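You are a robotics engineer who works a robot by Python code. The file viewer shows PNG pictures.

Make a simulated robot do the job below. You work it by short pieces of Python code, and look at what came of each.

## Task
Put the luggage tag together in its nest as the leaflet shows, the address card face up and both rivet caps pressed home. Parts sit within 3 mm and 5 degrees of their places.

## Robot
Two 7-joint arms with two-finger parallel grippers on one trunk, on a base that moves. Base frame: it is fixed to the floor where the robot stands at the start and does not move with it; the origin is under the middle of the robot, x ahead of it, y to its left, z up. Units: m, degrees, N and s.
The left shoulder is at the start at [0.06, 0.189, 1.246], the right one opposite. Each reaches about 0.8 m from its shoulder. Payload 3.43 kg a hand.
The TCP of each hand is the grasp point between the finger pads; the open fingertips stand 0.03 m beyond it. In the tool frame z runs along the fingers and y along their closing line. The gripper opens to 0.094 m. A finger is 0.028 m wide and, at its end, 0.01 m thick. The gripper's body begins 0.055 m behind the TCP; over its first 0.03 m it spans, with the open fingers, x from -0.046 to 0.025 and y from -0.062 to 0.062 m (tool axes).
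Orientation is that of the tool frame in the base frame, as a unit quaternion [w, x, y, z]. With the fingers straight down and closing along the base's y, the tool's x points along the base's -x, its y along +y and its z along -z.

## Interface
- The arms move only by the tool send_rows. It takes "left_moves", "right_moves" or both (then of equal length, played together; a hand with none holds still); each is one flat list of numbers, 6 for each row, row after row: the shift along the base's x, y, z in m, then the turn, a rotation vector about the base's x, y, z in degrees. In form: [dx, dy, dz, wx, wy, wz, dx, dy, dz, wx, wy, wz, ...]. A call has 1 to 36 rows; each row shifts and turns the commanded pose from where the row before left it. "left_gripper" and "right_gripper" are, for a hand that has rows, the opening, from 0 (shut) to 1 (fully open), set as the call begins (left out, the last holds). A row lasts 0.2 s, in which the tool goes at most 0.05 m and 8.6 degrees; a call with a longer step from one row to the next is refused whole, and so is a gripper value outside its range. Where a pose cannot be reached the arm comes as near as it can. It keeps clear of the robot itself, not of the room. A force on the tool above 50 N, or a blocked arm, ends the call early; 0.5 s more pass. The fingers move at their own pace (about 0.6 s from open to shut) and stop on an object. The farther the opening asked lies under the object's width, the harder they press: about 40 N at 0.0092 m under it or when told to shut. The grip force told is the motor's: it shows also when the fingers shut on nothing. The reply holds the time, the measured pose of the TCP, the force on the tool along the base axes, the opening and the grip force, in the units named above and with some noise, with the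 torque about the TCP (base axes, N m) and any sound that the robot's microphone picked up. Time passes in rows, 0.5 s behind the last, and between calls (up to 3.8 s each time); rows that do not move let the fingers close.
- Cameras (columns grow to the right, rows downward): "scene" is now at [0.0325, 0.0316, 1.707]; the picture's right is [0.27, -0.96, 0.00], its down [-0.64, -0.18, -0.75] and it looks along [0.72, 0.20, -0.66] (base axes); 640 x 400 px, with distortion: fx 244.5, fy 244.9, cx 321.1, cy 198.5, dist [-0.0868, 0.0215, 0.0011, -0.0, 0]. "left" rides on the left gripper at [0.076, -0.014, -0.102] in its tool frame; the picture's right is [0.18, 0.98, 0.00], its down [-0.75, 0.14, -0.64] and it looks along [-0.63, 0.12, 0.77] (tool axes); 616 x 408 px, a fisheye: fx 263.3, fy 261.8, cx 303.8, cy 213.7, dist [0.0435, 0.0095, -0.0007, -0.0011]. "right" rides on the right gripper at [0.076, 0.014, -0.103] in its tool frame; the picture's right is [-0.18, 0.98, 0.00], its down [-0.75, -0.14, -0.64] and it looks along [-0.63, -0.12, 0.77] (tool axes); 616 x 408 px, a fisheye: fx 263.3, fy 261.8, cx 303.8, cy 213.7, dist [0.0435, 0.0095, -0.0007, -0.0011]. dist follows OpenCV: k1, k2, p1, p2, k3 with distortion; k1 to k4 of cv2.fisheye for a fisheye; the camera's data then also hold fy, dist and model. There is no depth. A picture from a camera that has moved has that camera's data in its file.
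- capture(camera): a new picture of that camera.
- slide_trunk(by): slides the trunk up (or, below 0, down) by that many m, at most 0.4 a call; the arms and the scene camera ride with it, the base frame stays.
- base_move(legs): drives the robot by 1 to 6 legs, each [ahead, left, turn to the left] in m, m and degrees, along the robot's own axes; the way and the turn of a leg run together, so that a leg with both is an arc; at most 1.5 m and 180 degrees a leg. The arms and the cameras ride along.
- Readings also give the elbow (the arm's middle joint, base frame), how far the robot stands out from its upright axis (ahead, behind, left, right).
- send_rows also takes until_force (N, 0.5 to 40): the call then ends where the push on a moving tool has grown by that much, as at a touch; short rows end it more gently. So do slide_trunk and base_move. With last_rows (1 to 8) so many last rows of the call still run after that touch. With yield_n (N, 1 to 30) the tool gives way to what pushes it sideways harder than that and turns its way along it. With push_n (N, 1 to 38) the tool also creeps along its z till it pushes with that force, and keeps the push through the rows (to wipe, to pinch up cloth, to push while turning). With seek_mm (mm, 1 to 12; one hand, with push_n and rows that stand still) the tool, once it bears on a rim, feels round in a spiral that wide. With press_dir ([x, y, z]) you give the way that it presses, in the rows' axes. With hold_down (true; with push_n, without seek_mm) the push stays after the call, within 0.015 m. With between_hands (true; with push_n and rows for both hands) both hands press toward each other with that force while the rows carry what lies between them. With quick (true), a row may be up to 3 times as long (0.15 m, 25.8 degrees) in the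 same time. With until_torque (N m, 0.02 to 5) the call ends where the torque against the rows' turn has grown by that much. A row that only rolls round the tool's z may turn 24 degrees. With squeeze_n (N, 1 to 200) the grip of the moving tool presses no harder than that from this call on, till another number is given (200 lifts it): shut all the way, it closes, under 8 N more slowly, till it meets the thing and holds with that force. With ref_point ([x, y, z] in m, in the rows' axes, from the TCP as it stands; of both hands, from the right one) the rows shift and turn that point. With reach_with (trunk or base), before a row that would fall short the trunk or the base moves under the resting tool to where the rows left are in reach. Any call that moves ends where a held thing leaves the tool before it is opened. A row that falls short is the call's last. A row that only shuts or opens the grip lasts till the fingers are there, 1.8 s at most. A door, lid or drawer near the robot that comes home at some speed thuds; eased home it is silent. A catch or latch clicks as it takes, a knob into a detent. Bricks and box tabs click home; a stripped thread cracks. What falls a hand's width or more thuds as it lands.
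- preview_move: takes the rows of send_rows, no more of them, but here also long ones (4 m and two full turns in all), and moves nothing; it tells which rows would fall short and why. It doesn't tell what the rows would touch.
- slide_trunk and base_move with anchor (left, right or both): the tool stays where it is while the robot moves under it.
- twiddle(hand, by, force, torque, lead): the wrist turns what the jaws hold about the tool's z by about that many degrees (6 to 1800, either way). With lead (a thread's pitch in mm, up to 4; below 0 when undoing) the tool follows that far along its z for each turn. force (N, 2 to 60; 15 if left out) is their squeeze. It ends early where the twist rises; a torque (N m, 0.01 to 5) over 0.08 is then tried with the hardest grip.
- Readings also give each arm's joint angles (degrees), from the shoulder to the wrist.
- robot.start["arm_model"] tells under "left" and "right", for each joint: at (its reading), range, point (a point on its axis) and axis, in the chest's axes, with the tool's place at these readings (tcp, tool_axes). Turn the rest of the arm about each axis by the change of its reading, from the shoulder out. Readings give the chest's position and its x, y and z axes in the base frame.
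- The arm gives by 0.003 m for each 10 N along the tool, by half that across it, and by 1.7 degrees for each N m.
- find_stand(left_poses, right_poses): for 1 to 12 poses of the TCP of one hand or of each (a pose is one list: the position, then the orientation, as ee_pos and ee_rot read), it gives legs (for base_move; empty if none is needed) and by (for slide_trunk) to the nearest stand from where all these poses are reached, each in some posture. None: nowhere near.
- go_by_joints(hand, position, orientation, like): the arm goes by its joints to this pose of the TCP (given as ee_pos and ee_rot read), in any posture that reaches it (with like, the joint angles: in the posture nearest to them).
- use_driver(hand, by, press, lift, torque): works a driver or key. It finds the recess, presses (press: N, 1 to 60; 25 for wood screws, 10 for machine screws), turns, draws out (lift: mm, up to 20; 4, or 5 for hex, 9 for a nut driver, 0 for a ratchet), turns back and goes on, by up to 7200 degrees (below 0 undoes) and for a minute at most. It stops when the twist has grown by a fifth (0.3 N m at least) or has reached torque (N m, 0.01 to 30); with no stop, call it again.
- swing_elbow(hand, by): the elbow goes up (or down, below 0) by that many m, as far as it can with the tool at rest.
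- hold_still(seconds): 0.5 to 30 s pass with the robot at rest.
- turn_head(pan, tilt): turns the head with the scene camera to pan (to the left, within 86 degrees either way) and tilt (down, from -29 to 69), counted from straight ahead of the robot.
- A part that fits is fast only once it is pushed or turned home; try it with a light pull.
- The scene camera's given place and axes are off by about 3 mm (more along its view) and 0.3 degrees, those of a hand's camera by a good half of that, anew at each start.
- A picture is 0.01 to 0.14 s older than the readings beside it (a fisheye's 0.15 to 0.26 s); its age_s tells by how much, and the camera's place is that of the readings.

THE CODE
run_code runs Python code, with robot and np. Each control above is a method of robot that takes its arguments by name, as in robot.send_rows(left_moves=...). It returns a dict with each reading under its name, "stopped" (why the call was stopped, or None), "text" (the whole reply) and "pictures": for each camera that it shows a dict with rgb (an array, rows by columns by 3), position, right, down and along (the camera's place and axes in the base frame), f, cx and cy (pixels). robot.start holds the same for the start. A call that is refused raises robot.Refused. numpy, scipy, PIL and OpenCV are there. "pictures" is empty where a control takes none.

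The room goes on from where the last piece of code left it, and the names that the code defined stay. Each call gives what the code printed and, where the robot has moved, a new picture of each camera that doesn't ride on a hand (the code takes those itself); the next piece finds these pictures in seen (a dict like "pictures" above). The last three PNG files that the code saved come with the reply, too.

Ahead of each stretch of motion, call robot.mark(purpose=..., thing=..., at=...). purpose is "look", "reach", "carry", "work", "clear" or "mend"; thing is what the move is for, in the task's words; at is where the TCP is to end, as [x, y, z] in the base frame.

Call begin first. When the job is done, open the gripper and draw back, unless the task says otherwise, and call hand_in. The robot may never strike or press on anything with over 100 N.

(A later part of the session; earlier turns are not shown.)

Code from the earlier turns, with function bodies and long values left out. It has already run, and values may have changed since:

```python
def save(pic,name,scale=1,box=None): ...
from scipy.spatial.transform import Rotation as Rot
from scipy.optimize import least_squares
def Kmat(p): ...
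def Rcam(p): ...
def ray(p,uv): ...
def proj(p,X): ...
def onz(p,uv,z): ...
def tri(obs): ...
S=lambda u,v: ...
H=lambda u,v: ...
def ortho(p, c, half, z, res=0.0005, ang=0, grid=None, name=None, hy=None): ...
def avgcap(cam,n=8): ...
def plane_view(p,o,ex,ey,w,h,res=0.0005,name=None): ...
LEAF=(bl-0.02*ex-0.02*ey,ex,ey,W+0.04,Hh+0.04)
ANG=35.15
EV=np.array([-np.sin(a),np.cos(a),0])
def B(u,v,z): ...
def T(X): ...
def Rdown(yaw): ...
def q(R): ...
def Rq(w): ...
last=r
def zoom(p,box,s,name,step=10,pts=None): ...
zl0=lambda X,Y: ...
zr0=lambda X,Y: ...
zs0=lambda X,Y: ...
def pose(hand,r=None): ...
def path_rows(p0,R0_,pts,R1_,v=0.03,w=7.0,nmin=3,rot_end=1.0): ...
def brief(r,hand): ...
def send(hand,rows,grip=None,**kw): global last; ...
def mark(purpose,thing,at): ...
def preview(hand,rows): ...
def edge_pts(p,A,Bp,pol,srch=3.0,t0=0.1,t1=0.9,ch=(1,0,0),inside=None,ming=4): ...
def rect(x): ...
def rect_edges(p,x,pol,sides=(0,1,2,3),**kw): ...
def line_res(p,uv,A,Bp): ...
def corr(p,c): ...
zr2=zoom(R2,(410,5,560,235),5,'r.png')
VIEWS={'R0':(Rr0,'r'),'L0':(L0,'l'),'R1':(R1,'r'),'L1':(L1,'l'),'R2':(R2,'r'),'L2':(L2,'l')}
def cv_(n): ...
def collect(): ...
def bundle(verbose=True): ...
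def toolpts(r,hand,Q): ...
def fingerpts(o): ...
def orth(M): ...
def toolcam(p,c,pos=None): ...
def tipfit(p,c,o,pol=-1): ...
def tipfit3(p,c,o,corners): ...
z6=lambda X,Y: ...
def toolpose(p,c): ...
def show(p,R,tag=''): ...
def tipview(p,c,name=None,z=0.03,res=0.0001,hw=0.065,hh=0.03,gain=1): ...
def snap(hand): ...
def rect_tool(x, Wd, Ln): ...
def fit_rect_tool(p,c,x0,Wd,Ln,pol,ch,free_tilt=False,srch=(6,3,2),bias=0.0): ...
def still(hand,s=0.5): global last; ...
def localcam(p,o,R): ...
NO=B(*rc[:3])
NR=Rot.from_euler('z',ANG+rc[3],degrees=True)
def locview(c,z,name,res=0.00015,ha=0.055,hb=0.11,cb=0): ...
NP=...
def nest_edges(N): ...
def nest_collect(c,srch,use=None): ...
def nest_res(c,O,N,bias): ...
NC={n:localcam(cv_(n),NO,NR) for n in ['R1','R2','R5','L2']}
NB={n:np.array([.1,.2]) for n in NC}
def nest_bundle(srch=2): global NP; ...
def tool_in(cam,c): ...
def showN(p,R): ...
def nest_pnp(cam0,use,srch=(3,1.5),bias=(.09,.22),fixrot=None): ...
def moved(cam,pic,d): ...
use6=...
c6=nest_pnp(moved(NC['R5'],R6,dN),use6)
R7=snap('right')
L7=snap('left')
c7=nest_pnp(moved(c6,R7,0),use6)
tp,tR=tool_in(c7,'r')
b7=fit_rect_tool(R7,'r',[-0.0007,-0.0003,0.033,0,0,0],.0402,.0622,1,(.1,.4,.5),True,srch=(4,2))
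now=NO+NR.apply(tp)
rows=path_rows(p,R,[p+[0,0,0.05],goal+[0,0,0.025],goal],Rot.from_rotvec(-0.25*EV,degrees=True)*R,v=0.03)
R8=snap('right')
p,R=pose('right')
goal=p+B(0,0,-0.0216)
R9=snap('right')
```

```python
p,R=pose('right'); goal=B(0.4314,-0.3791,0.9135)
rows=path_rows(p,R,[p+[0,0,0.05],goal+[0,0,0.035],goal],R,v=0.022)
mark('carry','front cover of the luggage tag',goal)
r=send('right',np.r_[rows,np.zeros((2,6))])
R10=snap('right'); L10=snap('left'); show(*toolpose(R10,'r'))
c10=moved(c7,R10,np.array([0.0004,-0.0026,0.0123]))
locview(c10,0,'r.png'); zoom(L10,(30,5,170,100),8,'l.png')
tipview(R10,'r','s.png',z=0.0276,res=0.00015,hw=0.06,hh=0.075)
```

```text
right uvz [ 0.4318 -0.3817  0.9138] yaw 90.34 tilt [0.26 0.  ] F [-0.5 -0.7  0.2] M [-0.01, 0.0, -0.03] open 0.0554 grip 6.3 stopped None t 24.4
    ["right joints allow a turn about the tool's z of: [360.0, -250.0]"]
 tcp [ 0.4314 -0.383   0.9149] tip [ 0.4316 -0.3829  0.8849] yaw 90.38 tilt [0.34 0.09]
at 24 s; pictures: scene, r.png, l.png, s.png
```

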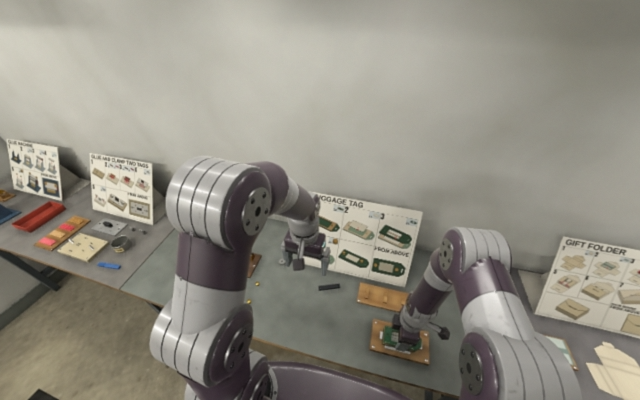

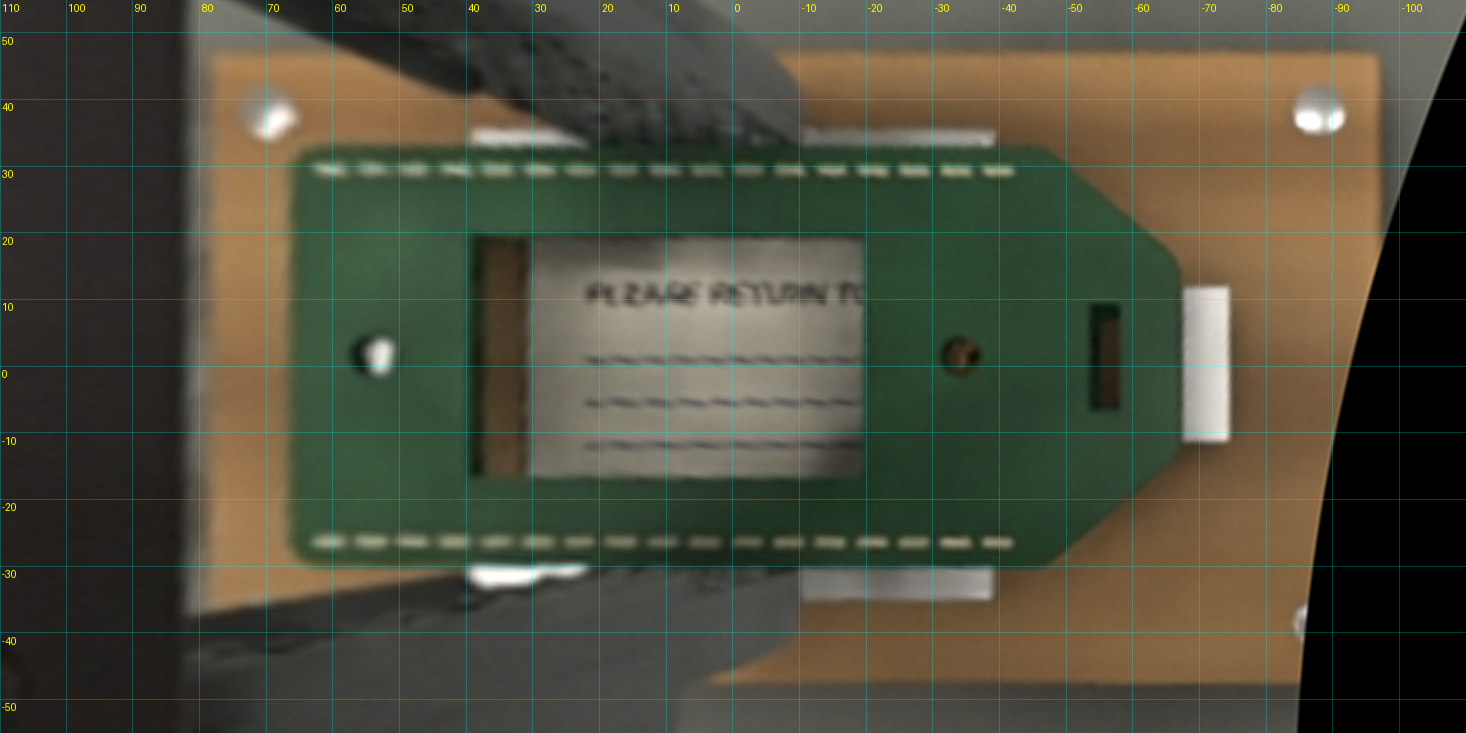

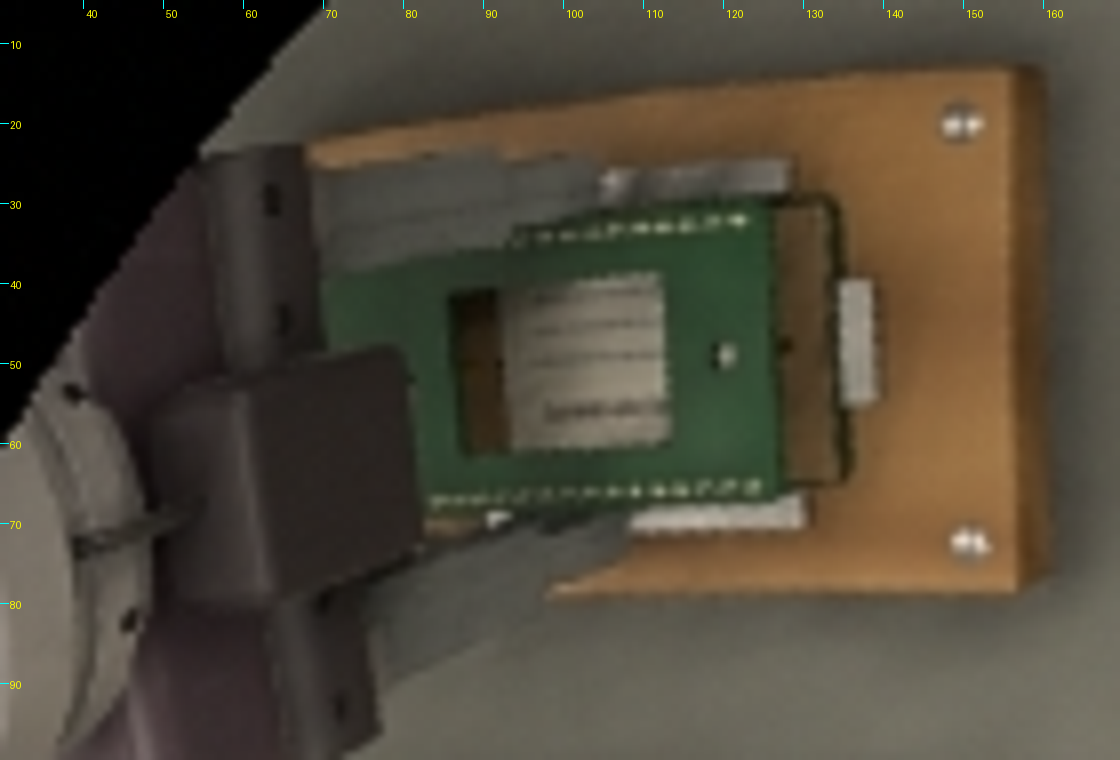

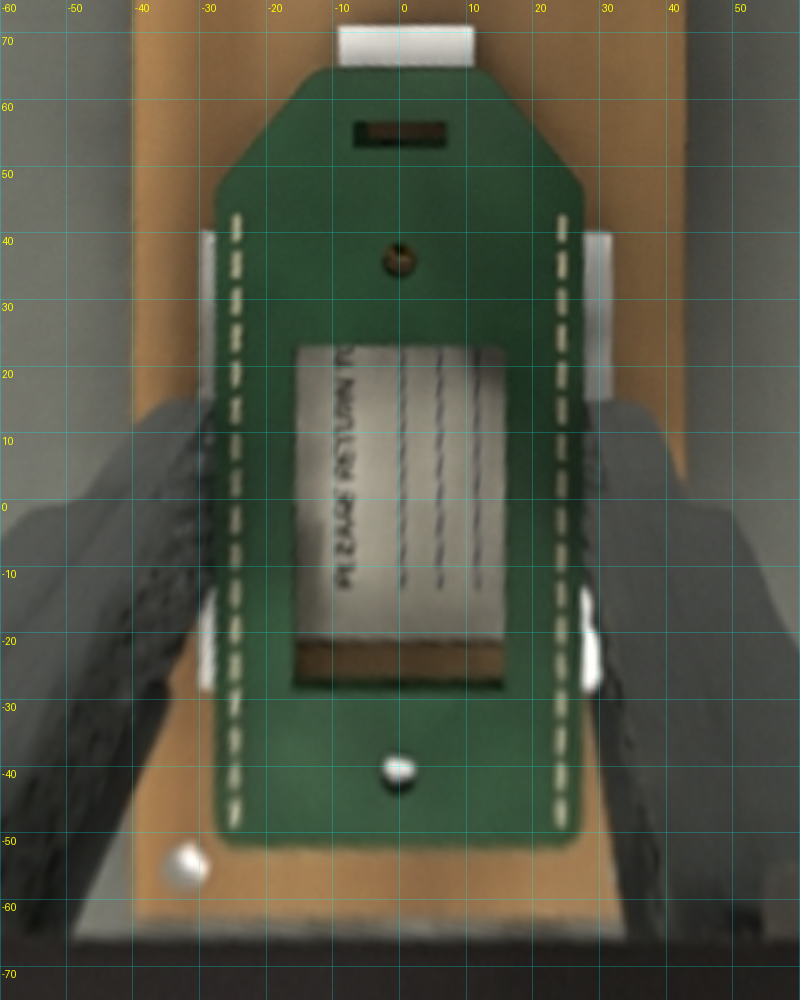

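```python
use10={'near0':(.7,.95),'near1':(.15,.55),'far1':(.75,.85),'far2':(.05,.3),'near3':(.55,.65),'right0':None,'right1':None,'right2':None}
# board edges and the card's left edge as extra marks, measured in the last registered picture
EXTRA={'bfar':([49,-20,-4.5],[49,-85,-4.5],1,(1,0,-1)),'bnear':([-49,-20,-4.5],[-49,-75,-4.5],1,(1,0,-1)),'bright':([25,-99.5,-4.5],[45,-99.5,-4.5],1,(1,0,-1)),
       'cardl':([-12,31.1,-.66],[12,31.1,-.66],1,(.2,.4,.4))}
def ex_collect(c,srch=3,keys=None):
    return {k:edge_pts(c,np.array(A)*1e-3,np.array(Bp)*1e-3,pol,srch=srch,ch=ch,inside=np.array([0,0,A[2]*1e-3]),t0=0,t1=1,ming=3) for k,(A,Bp,pol,ch) in EXTRA.items() if keys is None or k in keys}
for k,uv in ex_collect(c7,4).items():
    A,Bp,pol,ch=EXTRA[k]; Q=onz(c7,uv,A[2]*1e-3)*1e3; i=0 if A[0]==Bp[0] else 1
    m=np.median(Q[:,i]); A[i]=Bp[i]=m; print(k,m,Q[:,i].std())
def nest_pnp2(cam0,use,keys=None,srch=(3,1.5),bias=(.09,.22)):
    c=cam0
    for sr in srch:
        O=nest_collect(c,sr,use); X=ex_collect(c,sr,keys)
        def f(y):
            cc=corr(c,y)
            return np.concatenate([nest_res(cc,O,NP,bias)]+[line_res(cc,uv,np.array(EXTRA[k][0])*1e-3,np.array(EXTRA[k][1])*1e-3)/(0.2*np.sqrt(max(1,len(uv)/6))) for k,uv in X.items()])
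        s=least_squares(f,np.zeros(6),loss='soft_l1'); c=corr(c,s.x)
    print('pnp cost %.1f n %d'%(s.cost,len(s.fun)),sorted(O)); return c
c10=nest_pnp2(moved(c7,R10,np.array([0.0,-0.0040,0.0132])),{k:v for k,v in use10.items() if k!='near3'})
tp,tR=tool_in(c10,'r'); showN(tp,tR)
def cover_edges():
    g=(-1,1,0); l=(.3,.5,.2)
    return [([-16,-24,0],[-16,15,0],1,l),([16,-24,0],[16,15,0],1,l),([-12,-26,0],[12,-26,0],1,l),([-14,26,0],[14,26,0],-1,l),
            ([-22,50,0],[22,50,0],-1,l),([-28,36,0],[-28,45,0],-1,l),([28,32,0],[28,45,0],-1,l),([-28,-22,0],[-28,-40,0],-1,l),([28,-22,0],[28,-40,0],-1,l),([-8,-68,0],[8,-68,0],-1,l)]
def cover_fit(c,x0,srch=(3,1.5),idx=None):
    x=np.array(x0,float); CE=[e for i,e in enumerate(cover_edges()) if idx is None or i in idx]
    tf=lambda y,Q:(y[:3]+Rot.from_rotvec(y[3:6],degrees=True).apply(Q))*1e-3
    for sr in srch:
        E=[edge_pts(c,tf(x,A),tf(x,Bp),pol,srch=sr,ch=ch,inside=tf(x,[0,0,0]),t0=0,t1=1,ming=3) for A,Bp,pol,ch in CE]
        def f(y,sep=False):
            o=[]
            for uv,(A,Bp,pol,ch) in zip(E,CE):
                a_,b_=tf(y,A),tf(y,Bp); sg=np.sign(np.cross(a_-c['position'],b_-c['position'])@(tf(y,[0,0,0])-c['position']))
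                o.append(line_res(c,uv,a_,b_)*sg+pol*0.15)
            return o if sep else np.concatenate(o)/.15
        x=least_squares(f,x,loss='soft_l1').x
    print('cover',x.round(2),[round(float(np.median(o)),2) if len(o) else None for o in f(x,True)]); print('holes',(tf(x,[[0,39,0],[0,-39,0]])*1e3).round(2).tolist()); return x
cx_=cover_fit(c10,[0,-1.4,17.5,0,0,0])
locview(c10,cx_[2]*1e-3,'r.png')
cl=moved(NC['L2'],L10,0)
O=nest_collect(cl,2,{'near0':(.05,.4),'near3':None,'far2':(.7,.95),'far3':None,'left0':None,'left1':None,'left2':None,'left3':None})
s=least_squares(lambda y:nest_res(corr(cl,np.r_[0,0,0,y,0]),O,NP,NB['L2']),np.zeros(2),loss='soft_l1'); cl=corr(cl,np.r_[0,0,0,s.x,0]); print(s.x,s.cost)
locview(cl,cx_[2]*1e-3,'l.png')
```

```text
bfar 49.347186672526256 0.050990616798912335
bnear -49.54970357401578 0.04391189702376628
bright -99.49999999999997 0.567720397485338
cardl 31.099999999999948 0.10030593018018485
pnp cost 18.9 n 375 ['far1', 'far2', 'near0', 'near1', 'right0', 'right1', 'right2']
in nest: tip mm [-1.09 -4.97 17.4 ] yaw 90.10 tilt [0.29 0.12]
cover [-0.87 -1.78 19.17  0.09  0.17 -0.06] [0.23, 1.1, 0.18, -0.25, 0.05, 0.04, 0.03, 0.06, 0.09, -0.73]
holes [[-0.83, 37.22, 19.23], [-0.9, -40.78, 19.11]]
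[-0.0321 -0.083 ] 9.25062848754695
at 24 s; pictures: r.png, l.png
```

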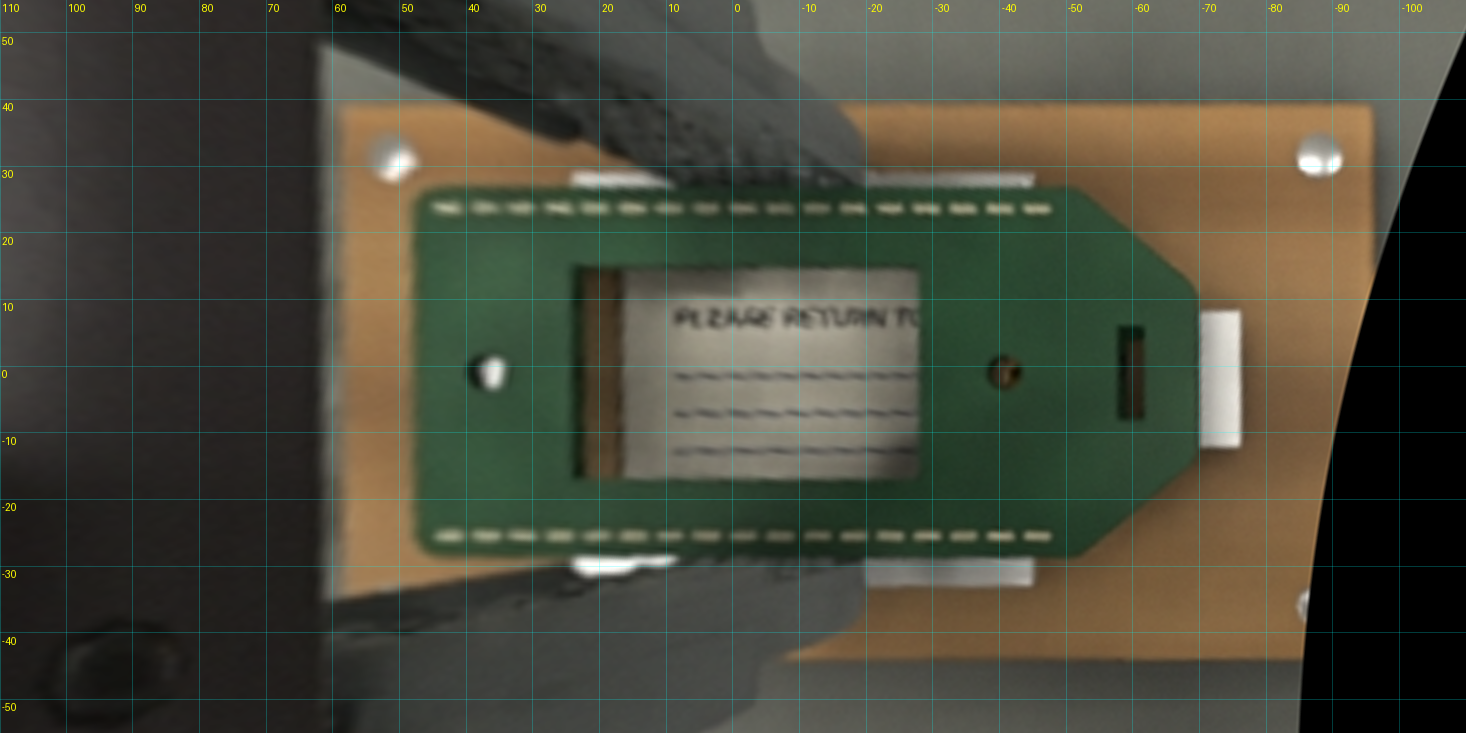

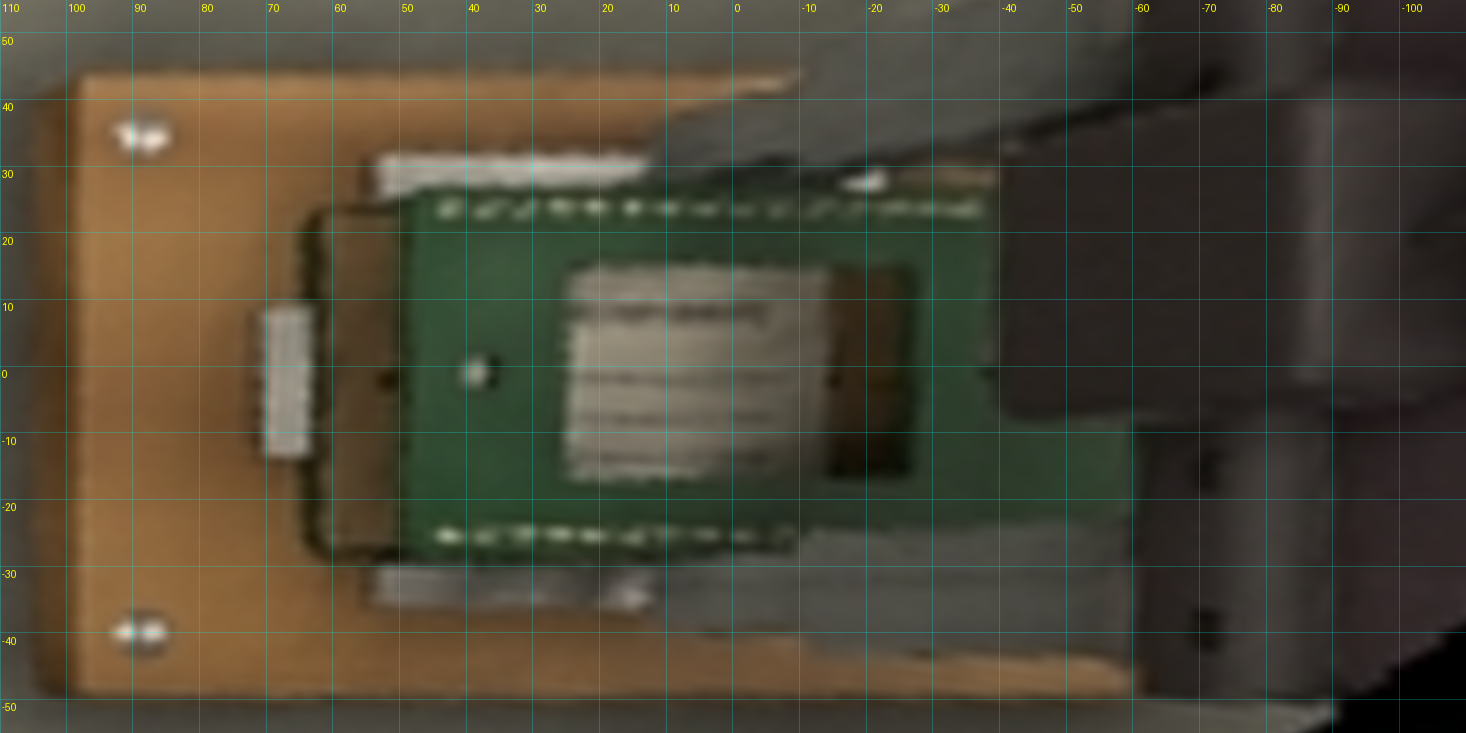

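```python
dN=np.array([0.0009,0.0017,-0.007])
p,R=pose('right'); goal=p+NR.apply(dN)
mark('carry','front cover of the luggage tag',goal)
r=send('right',np.r_[path_rows(p,R,[goal+[0,0,0.004],goal],R,v=0.006),np.zeros((1,6))])
R11=snap('right')
u10={k:v for k,v in use10.items() if k!='near3'}
c11=nest_pnp2(moved(c10,R11,dN),u10,keys=['bfar','bnear','cardl'])
tp,tR=tool_in(c11,'r'); showN(tp,tR)
cx_=cover_fit(c11,cx_+np.r_[dN*1e3,0,0,0],idx=[0,2,3,4,5,6,7,8])
locview(c11,cx_[2]*1e-3,'r.png')
```

```text
right uvz [ 0.4323 -0.379   0.9073] yaw 90.34 tilt [0.26 0.  ] F [-0.5 -0.3 -1. ] M [0.02, 0.02, 0.01] open 0.0554 grip 6.6 stopped None t 25.7
    ["right joints allow a turn about the tool's z of: [360.0, -250.0]"]
pnp cost 31.0 n 353 ['far1', 'far2', 'near0', 'near1', 'right0', 'right1', 'right2']
in nest: tip mm [ 0.17 -3.54 10.39] yaw 89.97 tilt [ 0.07 -0.01]
cover [ 0.45 -0.14 11.95 -0.05  0.12 -0.24] [0.14, -0.05, -0.15, 0.05, -0.16, 0.06, -0.15, 0.05]
holes [[0.61, 38.86, 11.91], [0.28, -39.14, 11.98]]
at 26 s; pictures: scene, r.png
```

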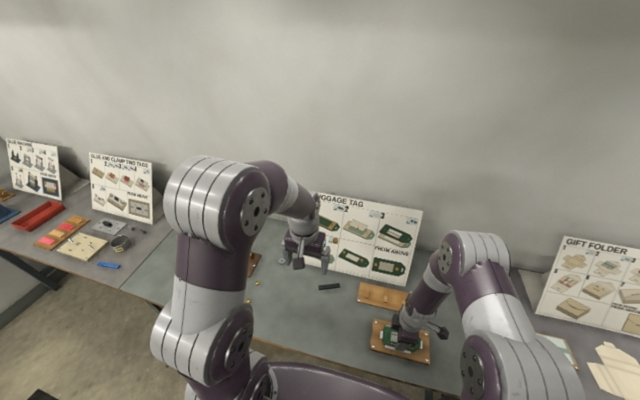

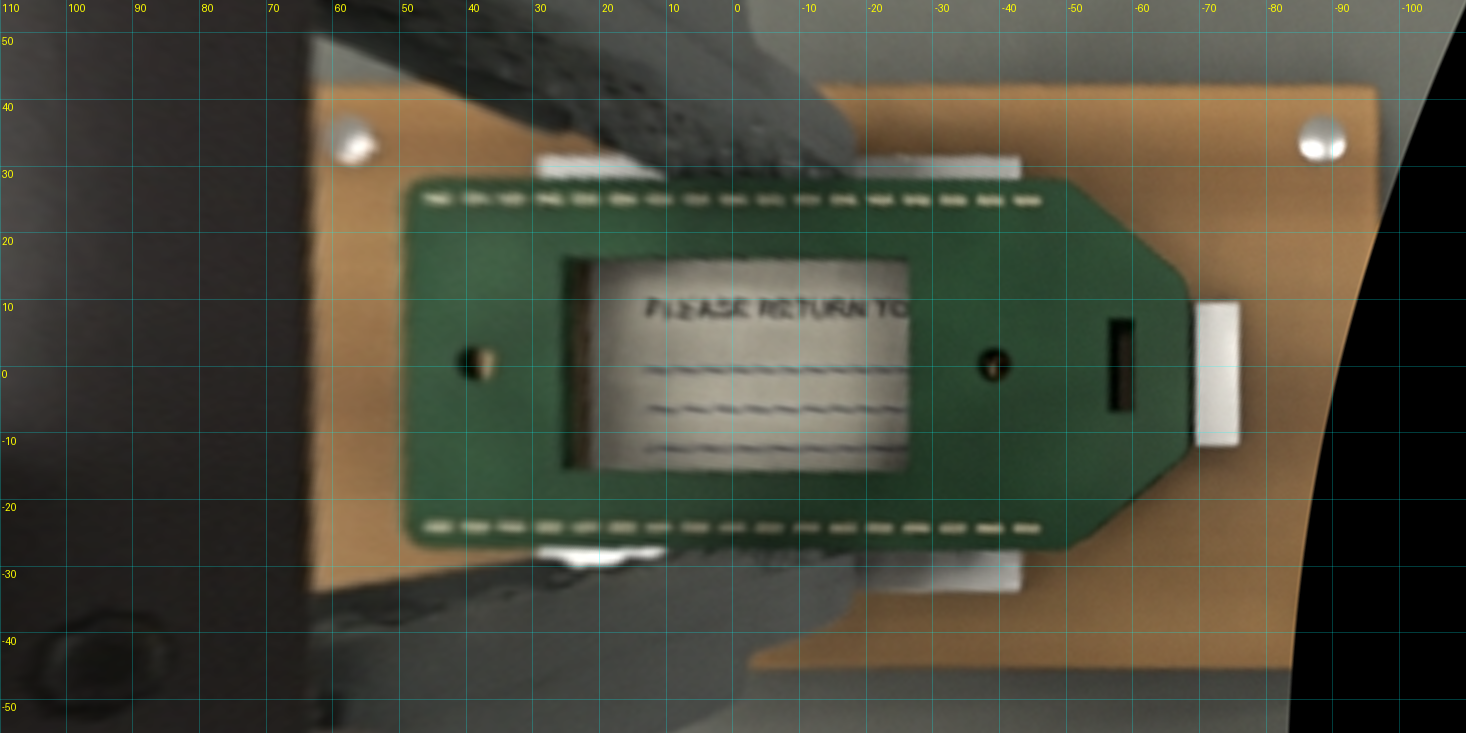

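```python
p,R=pose('right')
rows=[np.r_[NR.apply([-0.00035,0.0001,-0.0012]),0,0,0.1]]+[[0,0,-0.0016,0,0,0]]*3+[[0,0,-0.001,0,0,0]]*3+[np.zeros(6)]
mark('carry','front cover of the luggage tag',p+np.array(rows)[:,:3].sum(0))
r=send('right',rows,until_force=3)
R12=snap('right'); L12=snap('left')
dN=NR.inv().apply(pose('right')[0]-p); print(dN)
c12=nest_pnp2(moved(c11,R12,dN),u10,keys=['bfar','bnear'])
tp,tR=tool_in(c12,'r'); showN(tp,tR)
cx_=cover_fit(c12,cx_+np.r_[dN*1e3,0,0,0],idx=[0,2,4,5,6,7,8])
locview(c12,cx_[2]*1e-3,'r.png'); zoom(L12,(30,5,170,100),8,'l.png')
```

```text
right uvz [ 0.4324 -0.3781  0.9007] yaw 90.34 tilt [0.26 0.  ] F [-0.  -0.6 -0.2] M [-0.01, -0.01, 0.0] open 0.0554 grip 6.9 stopped stopped in row 8 (right hand): the force on the tool changed by as much as was asked; the commanded pose now lies on the row's line, as far along as the tool got t 27.7
    ["right joints allow a turn about the tool's z of: [360.0, -250.0]", "stopped in row 8 (right hand): the force on the tool changed by as much as was asked; the commanded pose now lies on the row's line, as far along as the tool got"]
[ 0.0001  0.0009 -0.0066]
pnp cost 15.2 n 327 ['far1', 'far2', 'near0', 'near1', 'right0', 'right1', 'right2']
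in nest: tip mm [-0.14 -2.7   2.42] yaw 90.09 tilt [ 0.21 -0.13]
cover [ 0.    0.33  4.48 -0.55 -0.07 -0.32] [0.37, -0.03, 0.03, -0.25, 0.21, -0.54, 0.05]
holes [[0.22, 39.33, 4.1], [-0.22, -38.67, 4.85]]
at 28 s; pictures: scene, r.png, l.png
```

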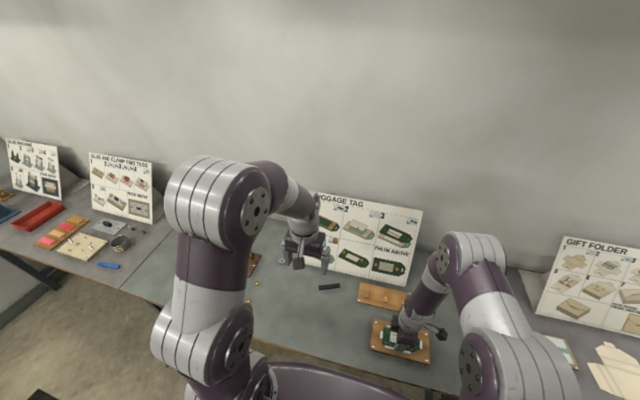

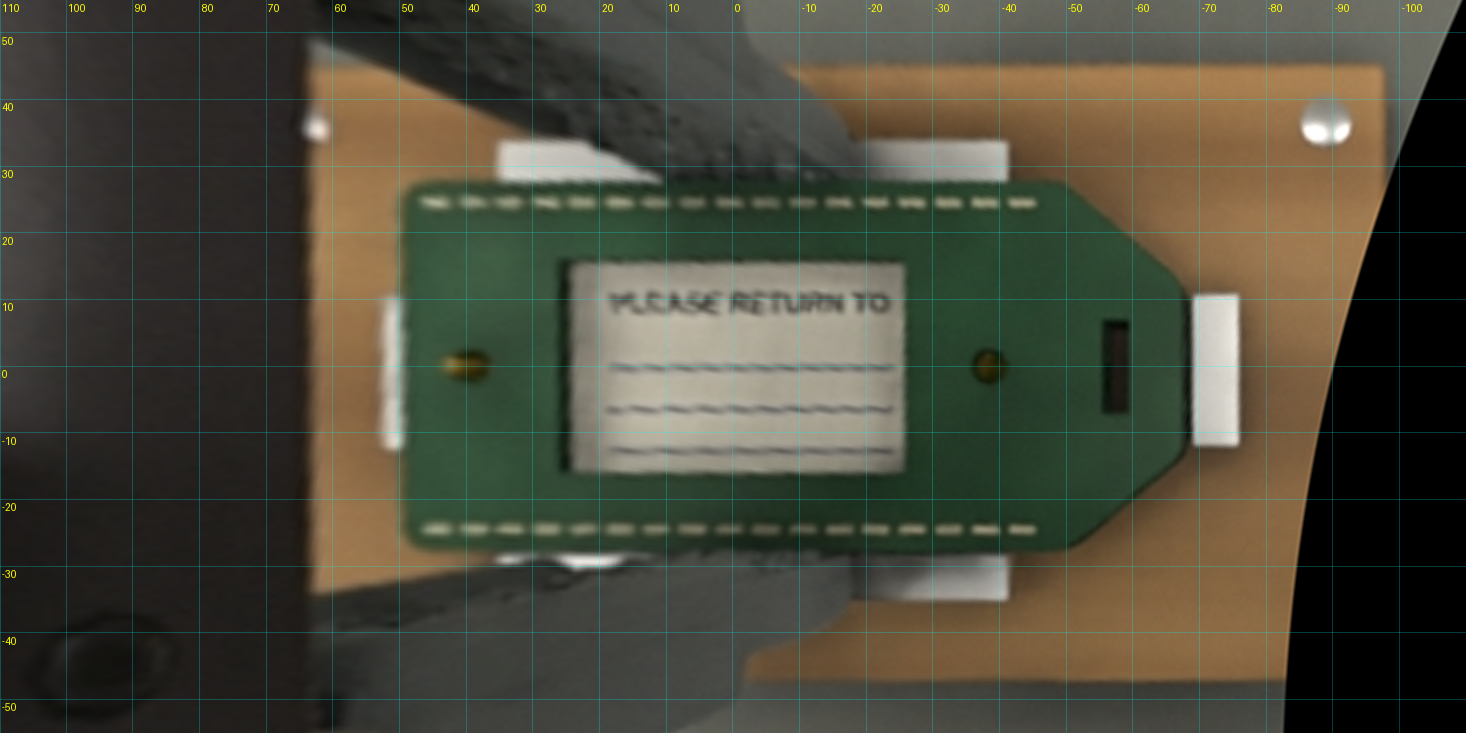

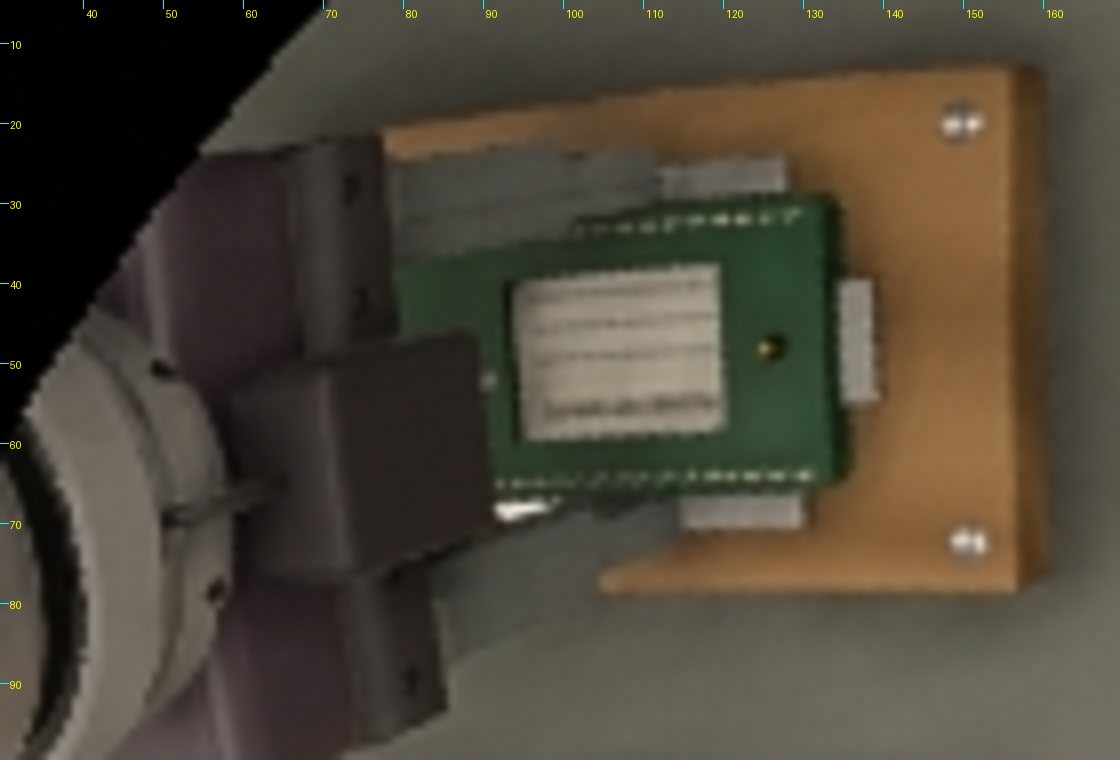

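```python
def send2(lrows,rrows,lg=None,rg=None,**kw):
    global last
    n=max(len(lrows),len(rrows)); pad=lambda x:np.r_[np.array(x),np.zeros((n-len(x),6))]
    a=dict(left_moves=[float(x) for x in pad(lrows).ravel()],right_moves=[float(x) for x in pad(rrows).ravel()])
    if kw.pop('dry',False): print(robot.preview_move(**a)['text']); return
    if lg is not None: a['left_gripper']=float(lg)
    if rg is not None: a['right_gripper']=float(rg)
    last=robot.send_rows(**a,**kw); brief(last,'left'); brief(last,'right'); return last
p,R=pose('right'); rgoal=p+B(0,-0.18,0.15)
rr=path_rows(p,R,[p+[0,0,0.10],rgoal],R,v=0.035)
pl,Rl=pose('left'); lgoal=B(0.4215,0.1535,0.918)
lr=path_rows(pl,Rl,[lgoal+[0,0,0.12],lgoal],Rdown(ANG-30),v=0.042)
lr=np.r_[lr,np.zeros((2,6))]
send2(lr,rr,dry=True)
mark('clear','front cover of the luggage tag',p)
r=send('right',np.zeros((1,6)),grip=0.064/0.094)
R13=snap('right')
c13=nest_pnp2(moved(c12,R13,0),u10,keys=['bfar','bnear'])
cx13=cover_fit(c13,[0,0.3,2.6,0,0,-0.2],idx=[0,2,4,5,6])
locview(c13,0.0025,'r.png')
if cx13[2]<4.0:
    mark('reach','rivet cap',lgoal)
    r=send2(lr,rr,lg=0.034/0.094)
    L14=snap('left'); R14=snap('right'); show(*toolpose(L14,'l'))
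    save(L14,'l.png',2); save(R14,'s.png',2)
```

```text
every row is in reach
right uvz [ 0.4323 -0.3783  0.9008] yaw 90.34 tilt [0.26 0.  ] F [ 0.1  0.4 -0.2] M [0.0, 0.03, 0.01] open 0.0635 grip 0.1 stopped None t 28.6
    ["right joints allow a turn about the tool's z of: [360.0, -250.0]"]
pnp cost 13.9 n 332 ['far1', 'far2', 'near0', 'near1', 'right0', 'right1', 'right2']
cover [-0.37  0.52  3.09 -0.21  0.33  0.17] [0.04, 0.04, -0.04, -0.21, 0.04]
holes [[-0.49, 39.52, 2.94], [-0.26, -38.48, 3.23]]
left uvz [0.4207 0.1527 0.9184] yaw -29.99 tilt [ 0.23 -0.28] F [-0.2 -0.5  0.4] M [0.01, 0.01, 0.01] open 0.0341 grip 0.0 stopped None t 32.0
    ["left joints allow a turn about the tool's z of: [100.0, -240.0]", "right joints allow a turn about the tool's z of: [280.0, -50.0]"]
right uvz [ 0.4331 -0.5577  1.0498] yaw 90.34 tilt [0.26 0.  ] F [0.4 0.2 0.7] M [-0.03, -0.01, 0.02] open 0.0635 grip 0.0 stopped None t 32.0
    ["left joints allow a turn about the tool's z of: [100.0, -240.0]", "right joints allow a turn about the tool's z of: [280.0, -50.0]"]
 tcp [0.4177 0.1528 0.9211] tip [0.4178 0.1526 0.8911] yaw -29.99 tilt [ 0.16 -0.33]
at 32 s; pictures: scene, r.png, l.png, s.png
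```

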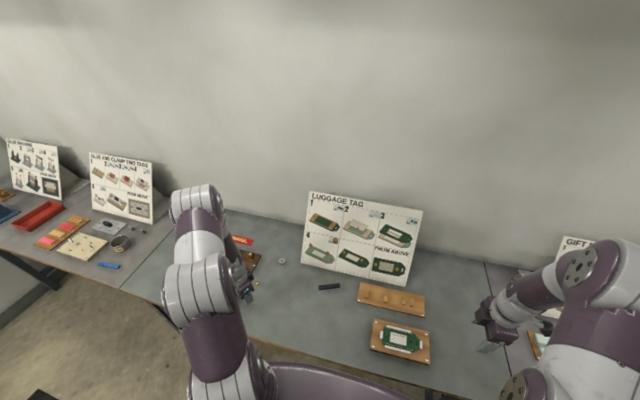

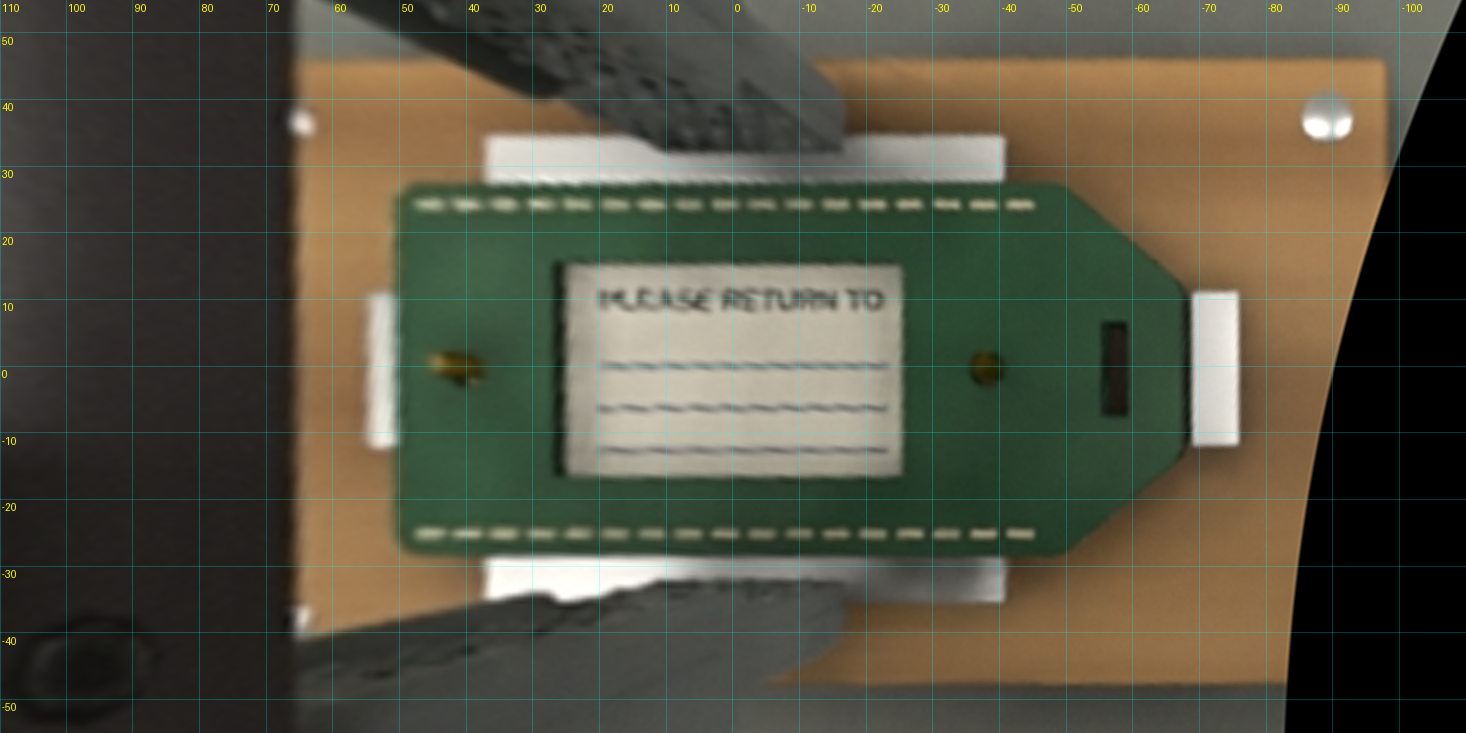

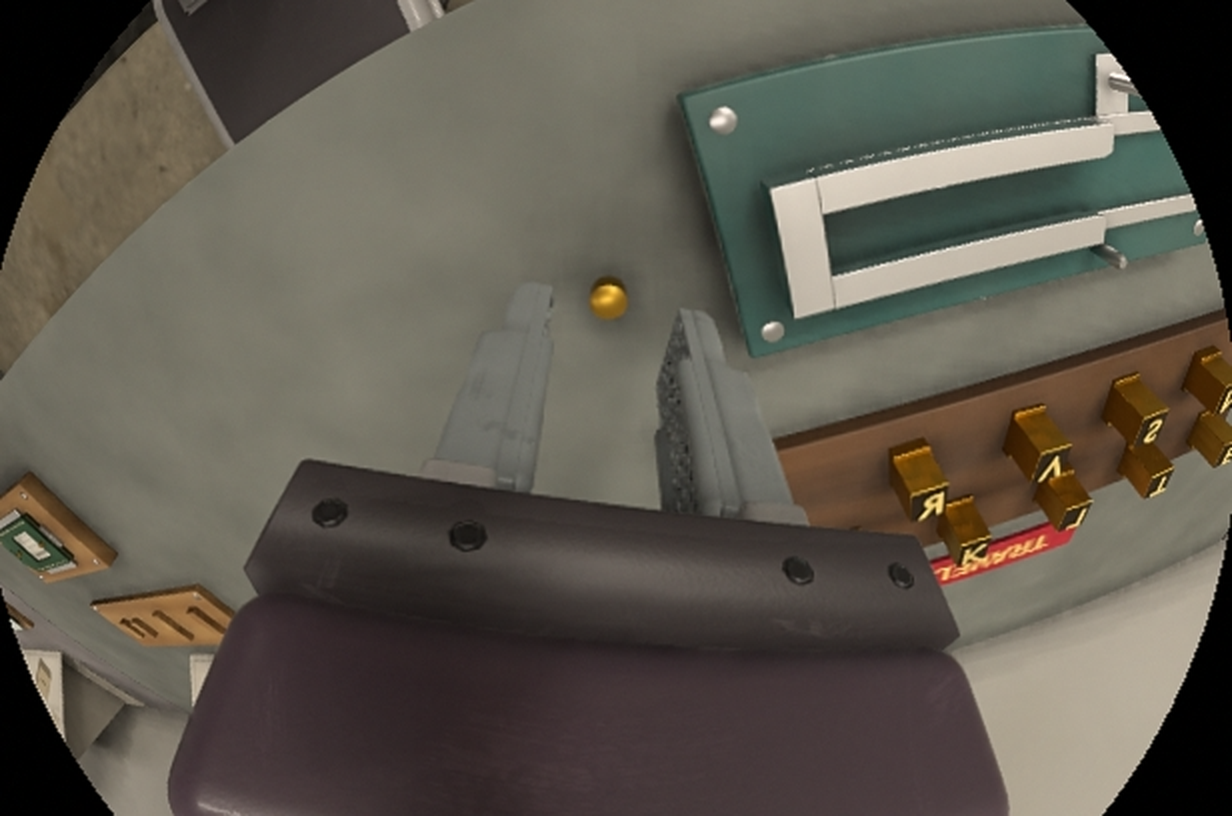

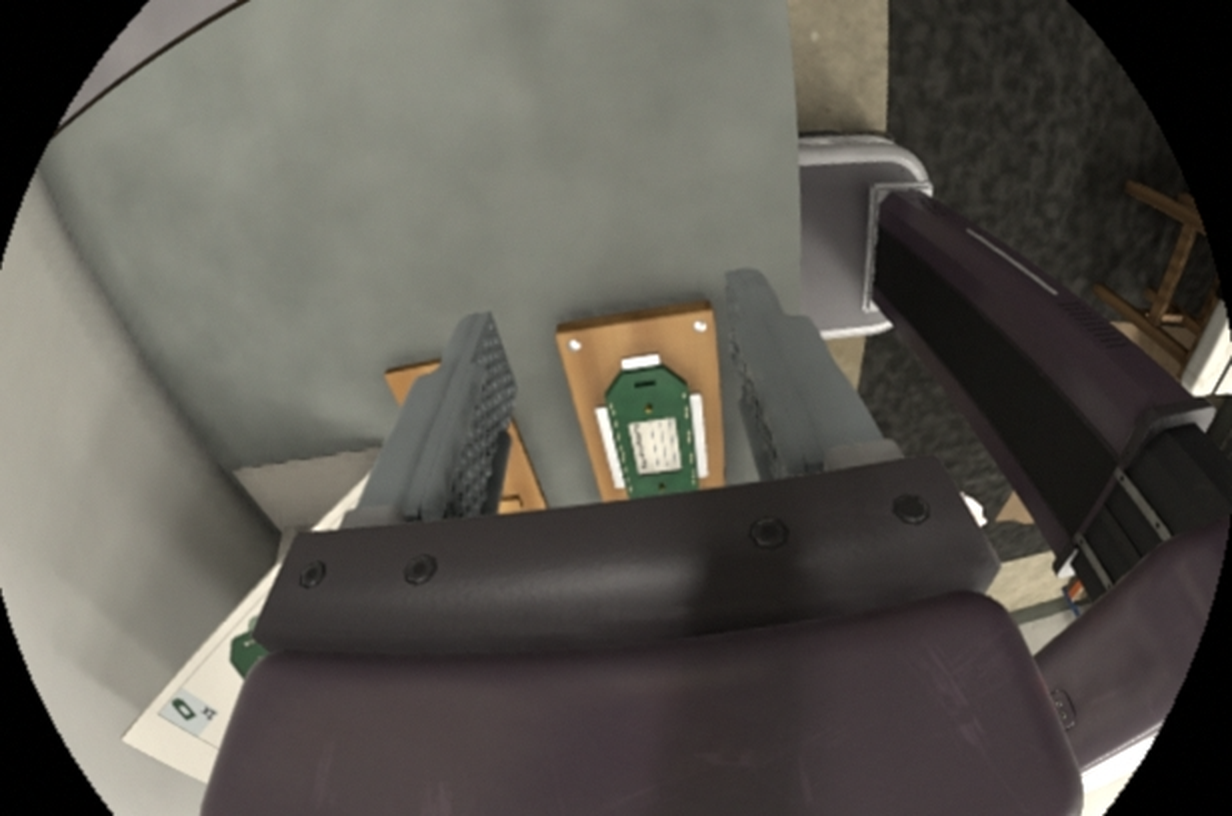

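```python
VIEWS['L14']=(L14,'l')
zoom(L14,(280,125,330,175),16,'l.png')
plane_view(seen['scene'],*LEAF,res=0.0004,name='s.png')
zoom(L14,(330,35,430,190),6,'r.png')
for nm,o in {'scr1':[('L1',H(971,150)),('L14',H(723,120)),('L0',H(958,4))],'scr2':[('L1',H(936,232)),('L14',H(772,331)),('L0',H(976,98))],'cap':[('L1',H(893,182)),('L14',H(608.5,299)),('L0',H(907,79))]}.items():
    X,res=tri([(cv_(n),uv) for n,uv in o]); print(nm,T(X),res)
# foot of the nest board, from the side view
c=NC['R2']
for uv in [zr2(40,60),zr2(50,400),zr2(38,860)]:
    d=ray(c,uv)[0]; t=(0.0494-c['position'][0])/d[0]; print((c['position']+t*d)*1e3)
```

```text
scr1 [0.3733 0.2024 0.8669] [array([0.2, 0.4]), array([0.1, 0.4]), array([-0.5, -0.4])]
scr2 [0.4464 0.2028 0.8662] [array([0.3, 0. ]), array([0.3, 0.2]), array([-0.4,  0.1])]
cap [0.4211 0.1515 0.8572] [array([0.2, 0. ]), array([-0.2, -0.4]), array([-0.1,  0.3])]
[ 49.4    -98.9002 -18.7665]
[ 49.4    -50.6382 -20.2274]
[ 49.4     29.3503 -19.3317]
at 32 s; pictures: l.png, s.png, r.png
```

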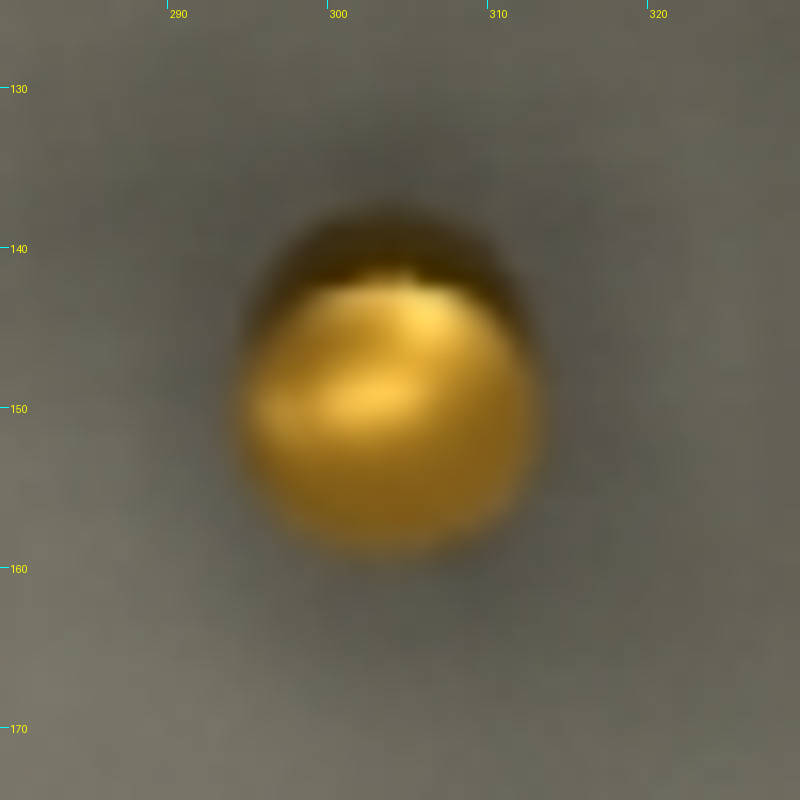

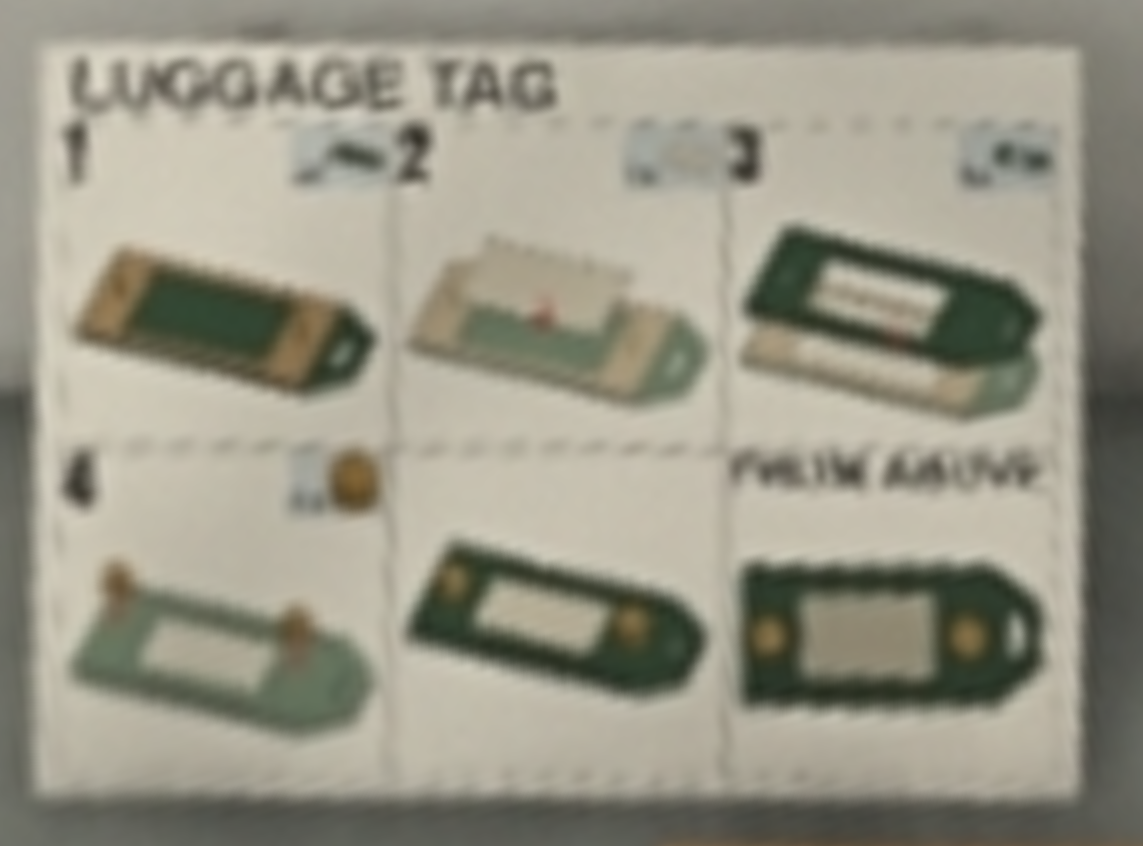

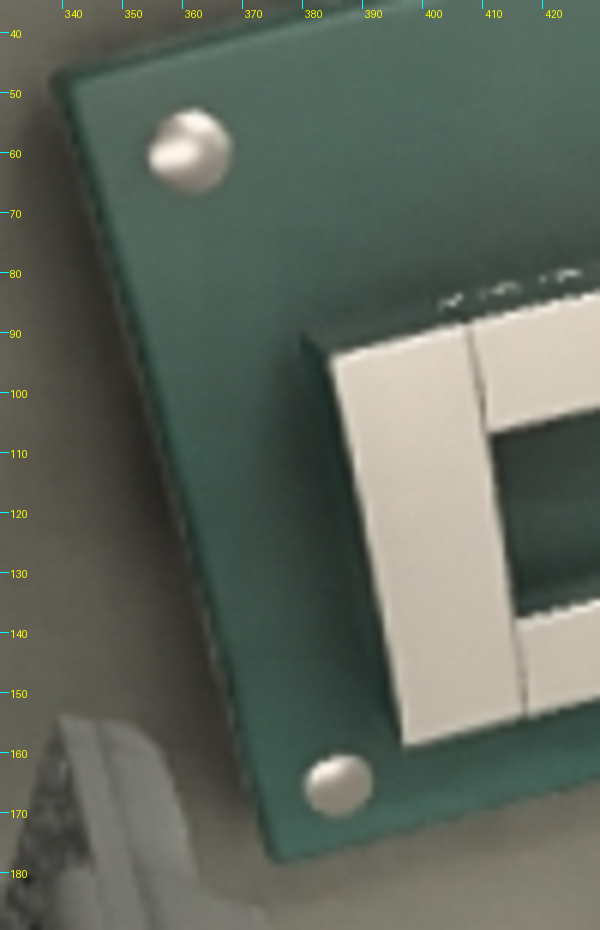

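```python
tc=toolcam(L14,'l'); Q=onz(tc,(303.9,150.4),0.0633)[0]; print(Q)
p,R=pose('left'); goal=p+R.apply(Q); goal[2]=0.8822
Rg=Rdown(ANG-30)
print(T(goal))
mark('reach','rivet cap',goal)
r=send('left',np.r_[path_rows(p,R,[goal+[0,0,0.02],goal],Rg,v=0.011),np.zeros((1,6))])
L15=snap('left'); show(*toolpose(L15,'l')); VIEWS['L15']=(L15,'l')
zoom(L15,(255,130,355,210),10,'l.png'); save(L15,'s.png',2)
```

```text
[-0.0042  0.0011  0.0633]
[0.4252 0.1513 0.8822]
left uvz [0.4247 0.152  0.8813] yaw -29.88 tilt [-0.19  0.12] F [ 1.2  0.6 -0.5] M [-0.01, 0.03, -0.01] open 0.0341 grip 0.1 stopped None t 33.4
    ["left joints allow a turn about the tool's z of: [110.0, -230.0]"]
 tcp [0.4211 0.1515 0.8851] tip [0.421  0.1516 0.8551] yaw -30.04 tilt [-0.13  0.1 ]
at 33 s; pictures: scene, l.png, s.png
```

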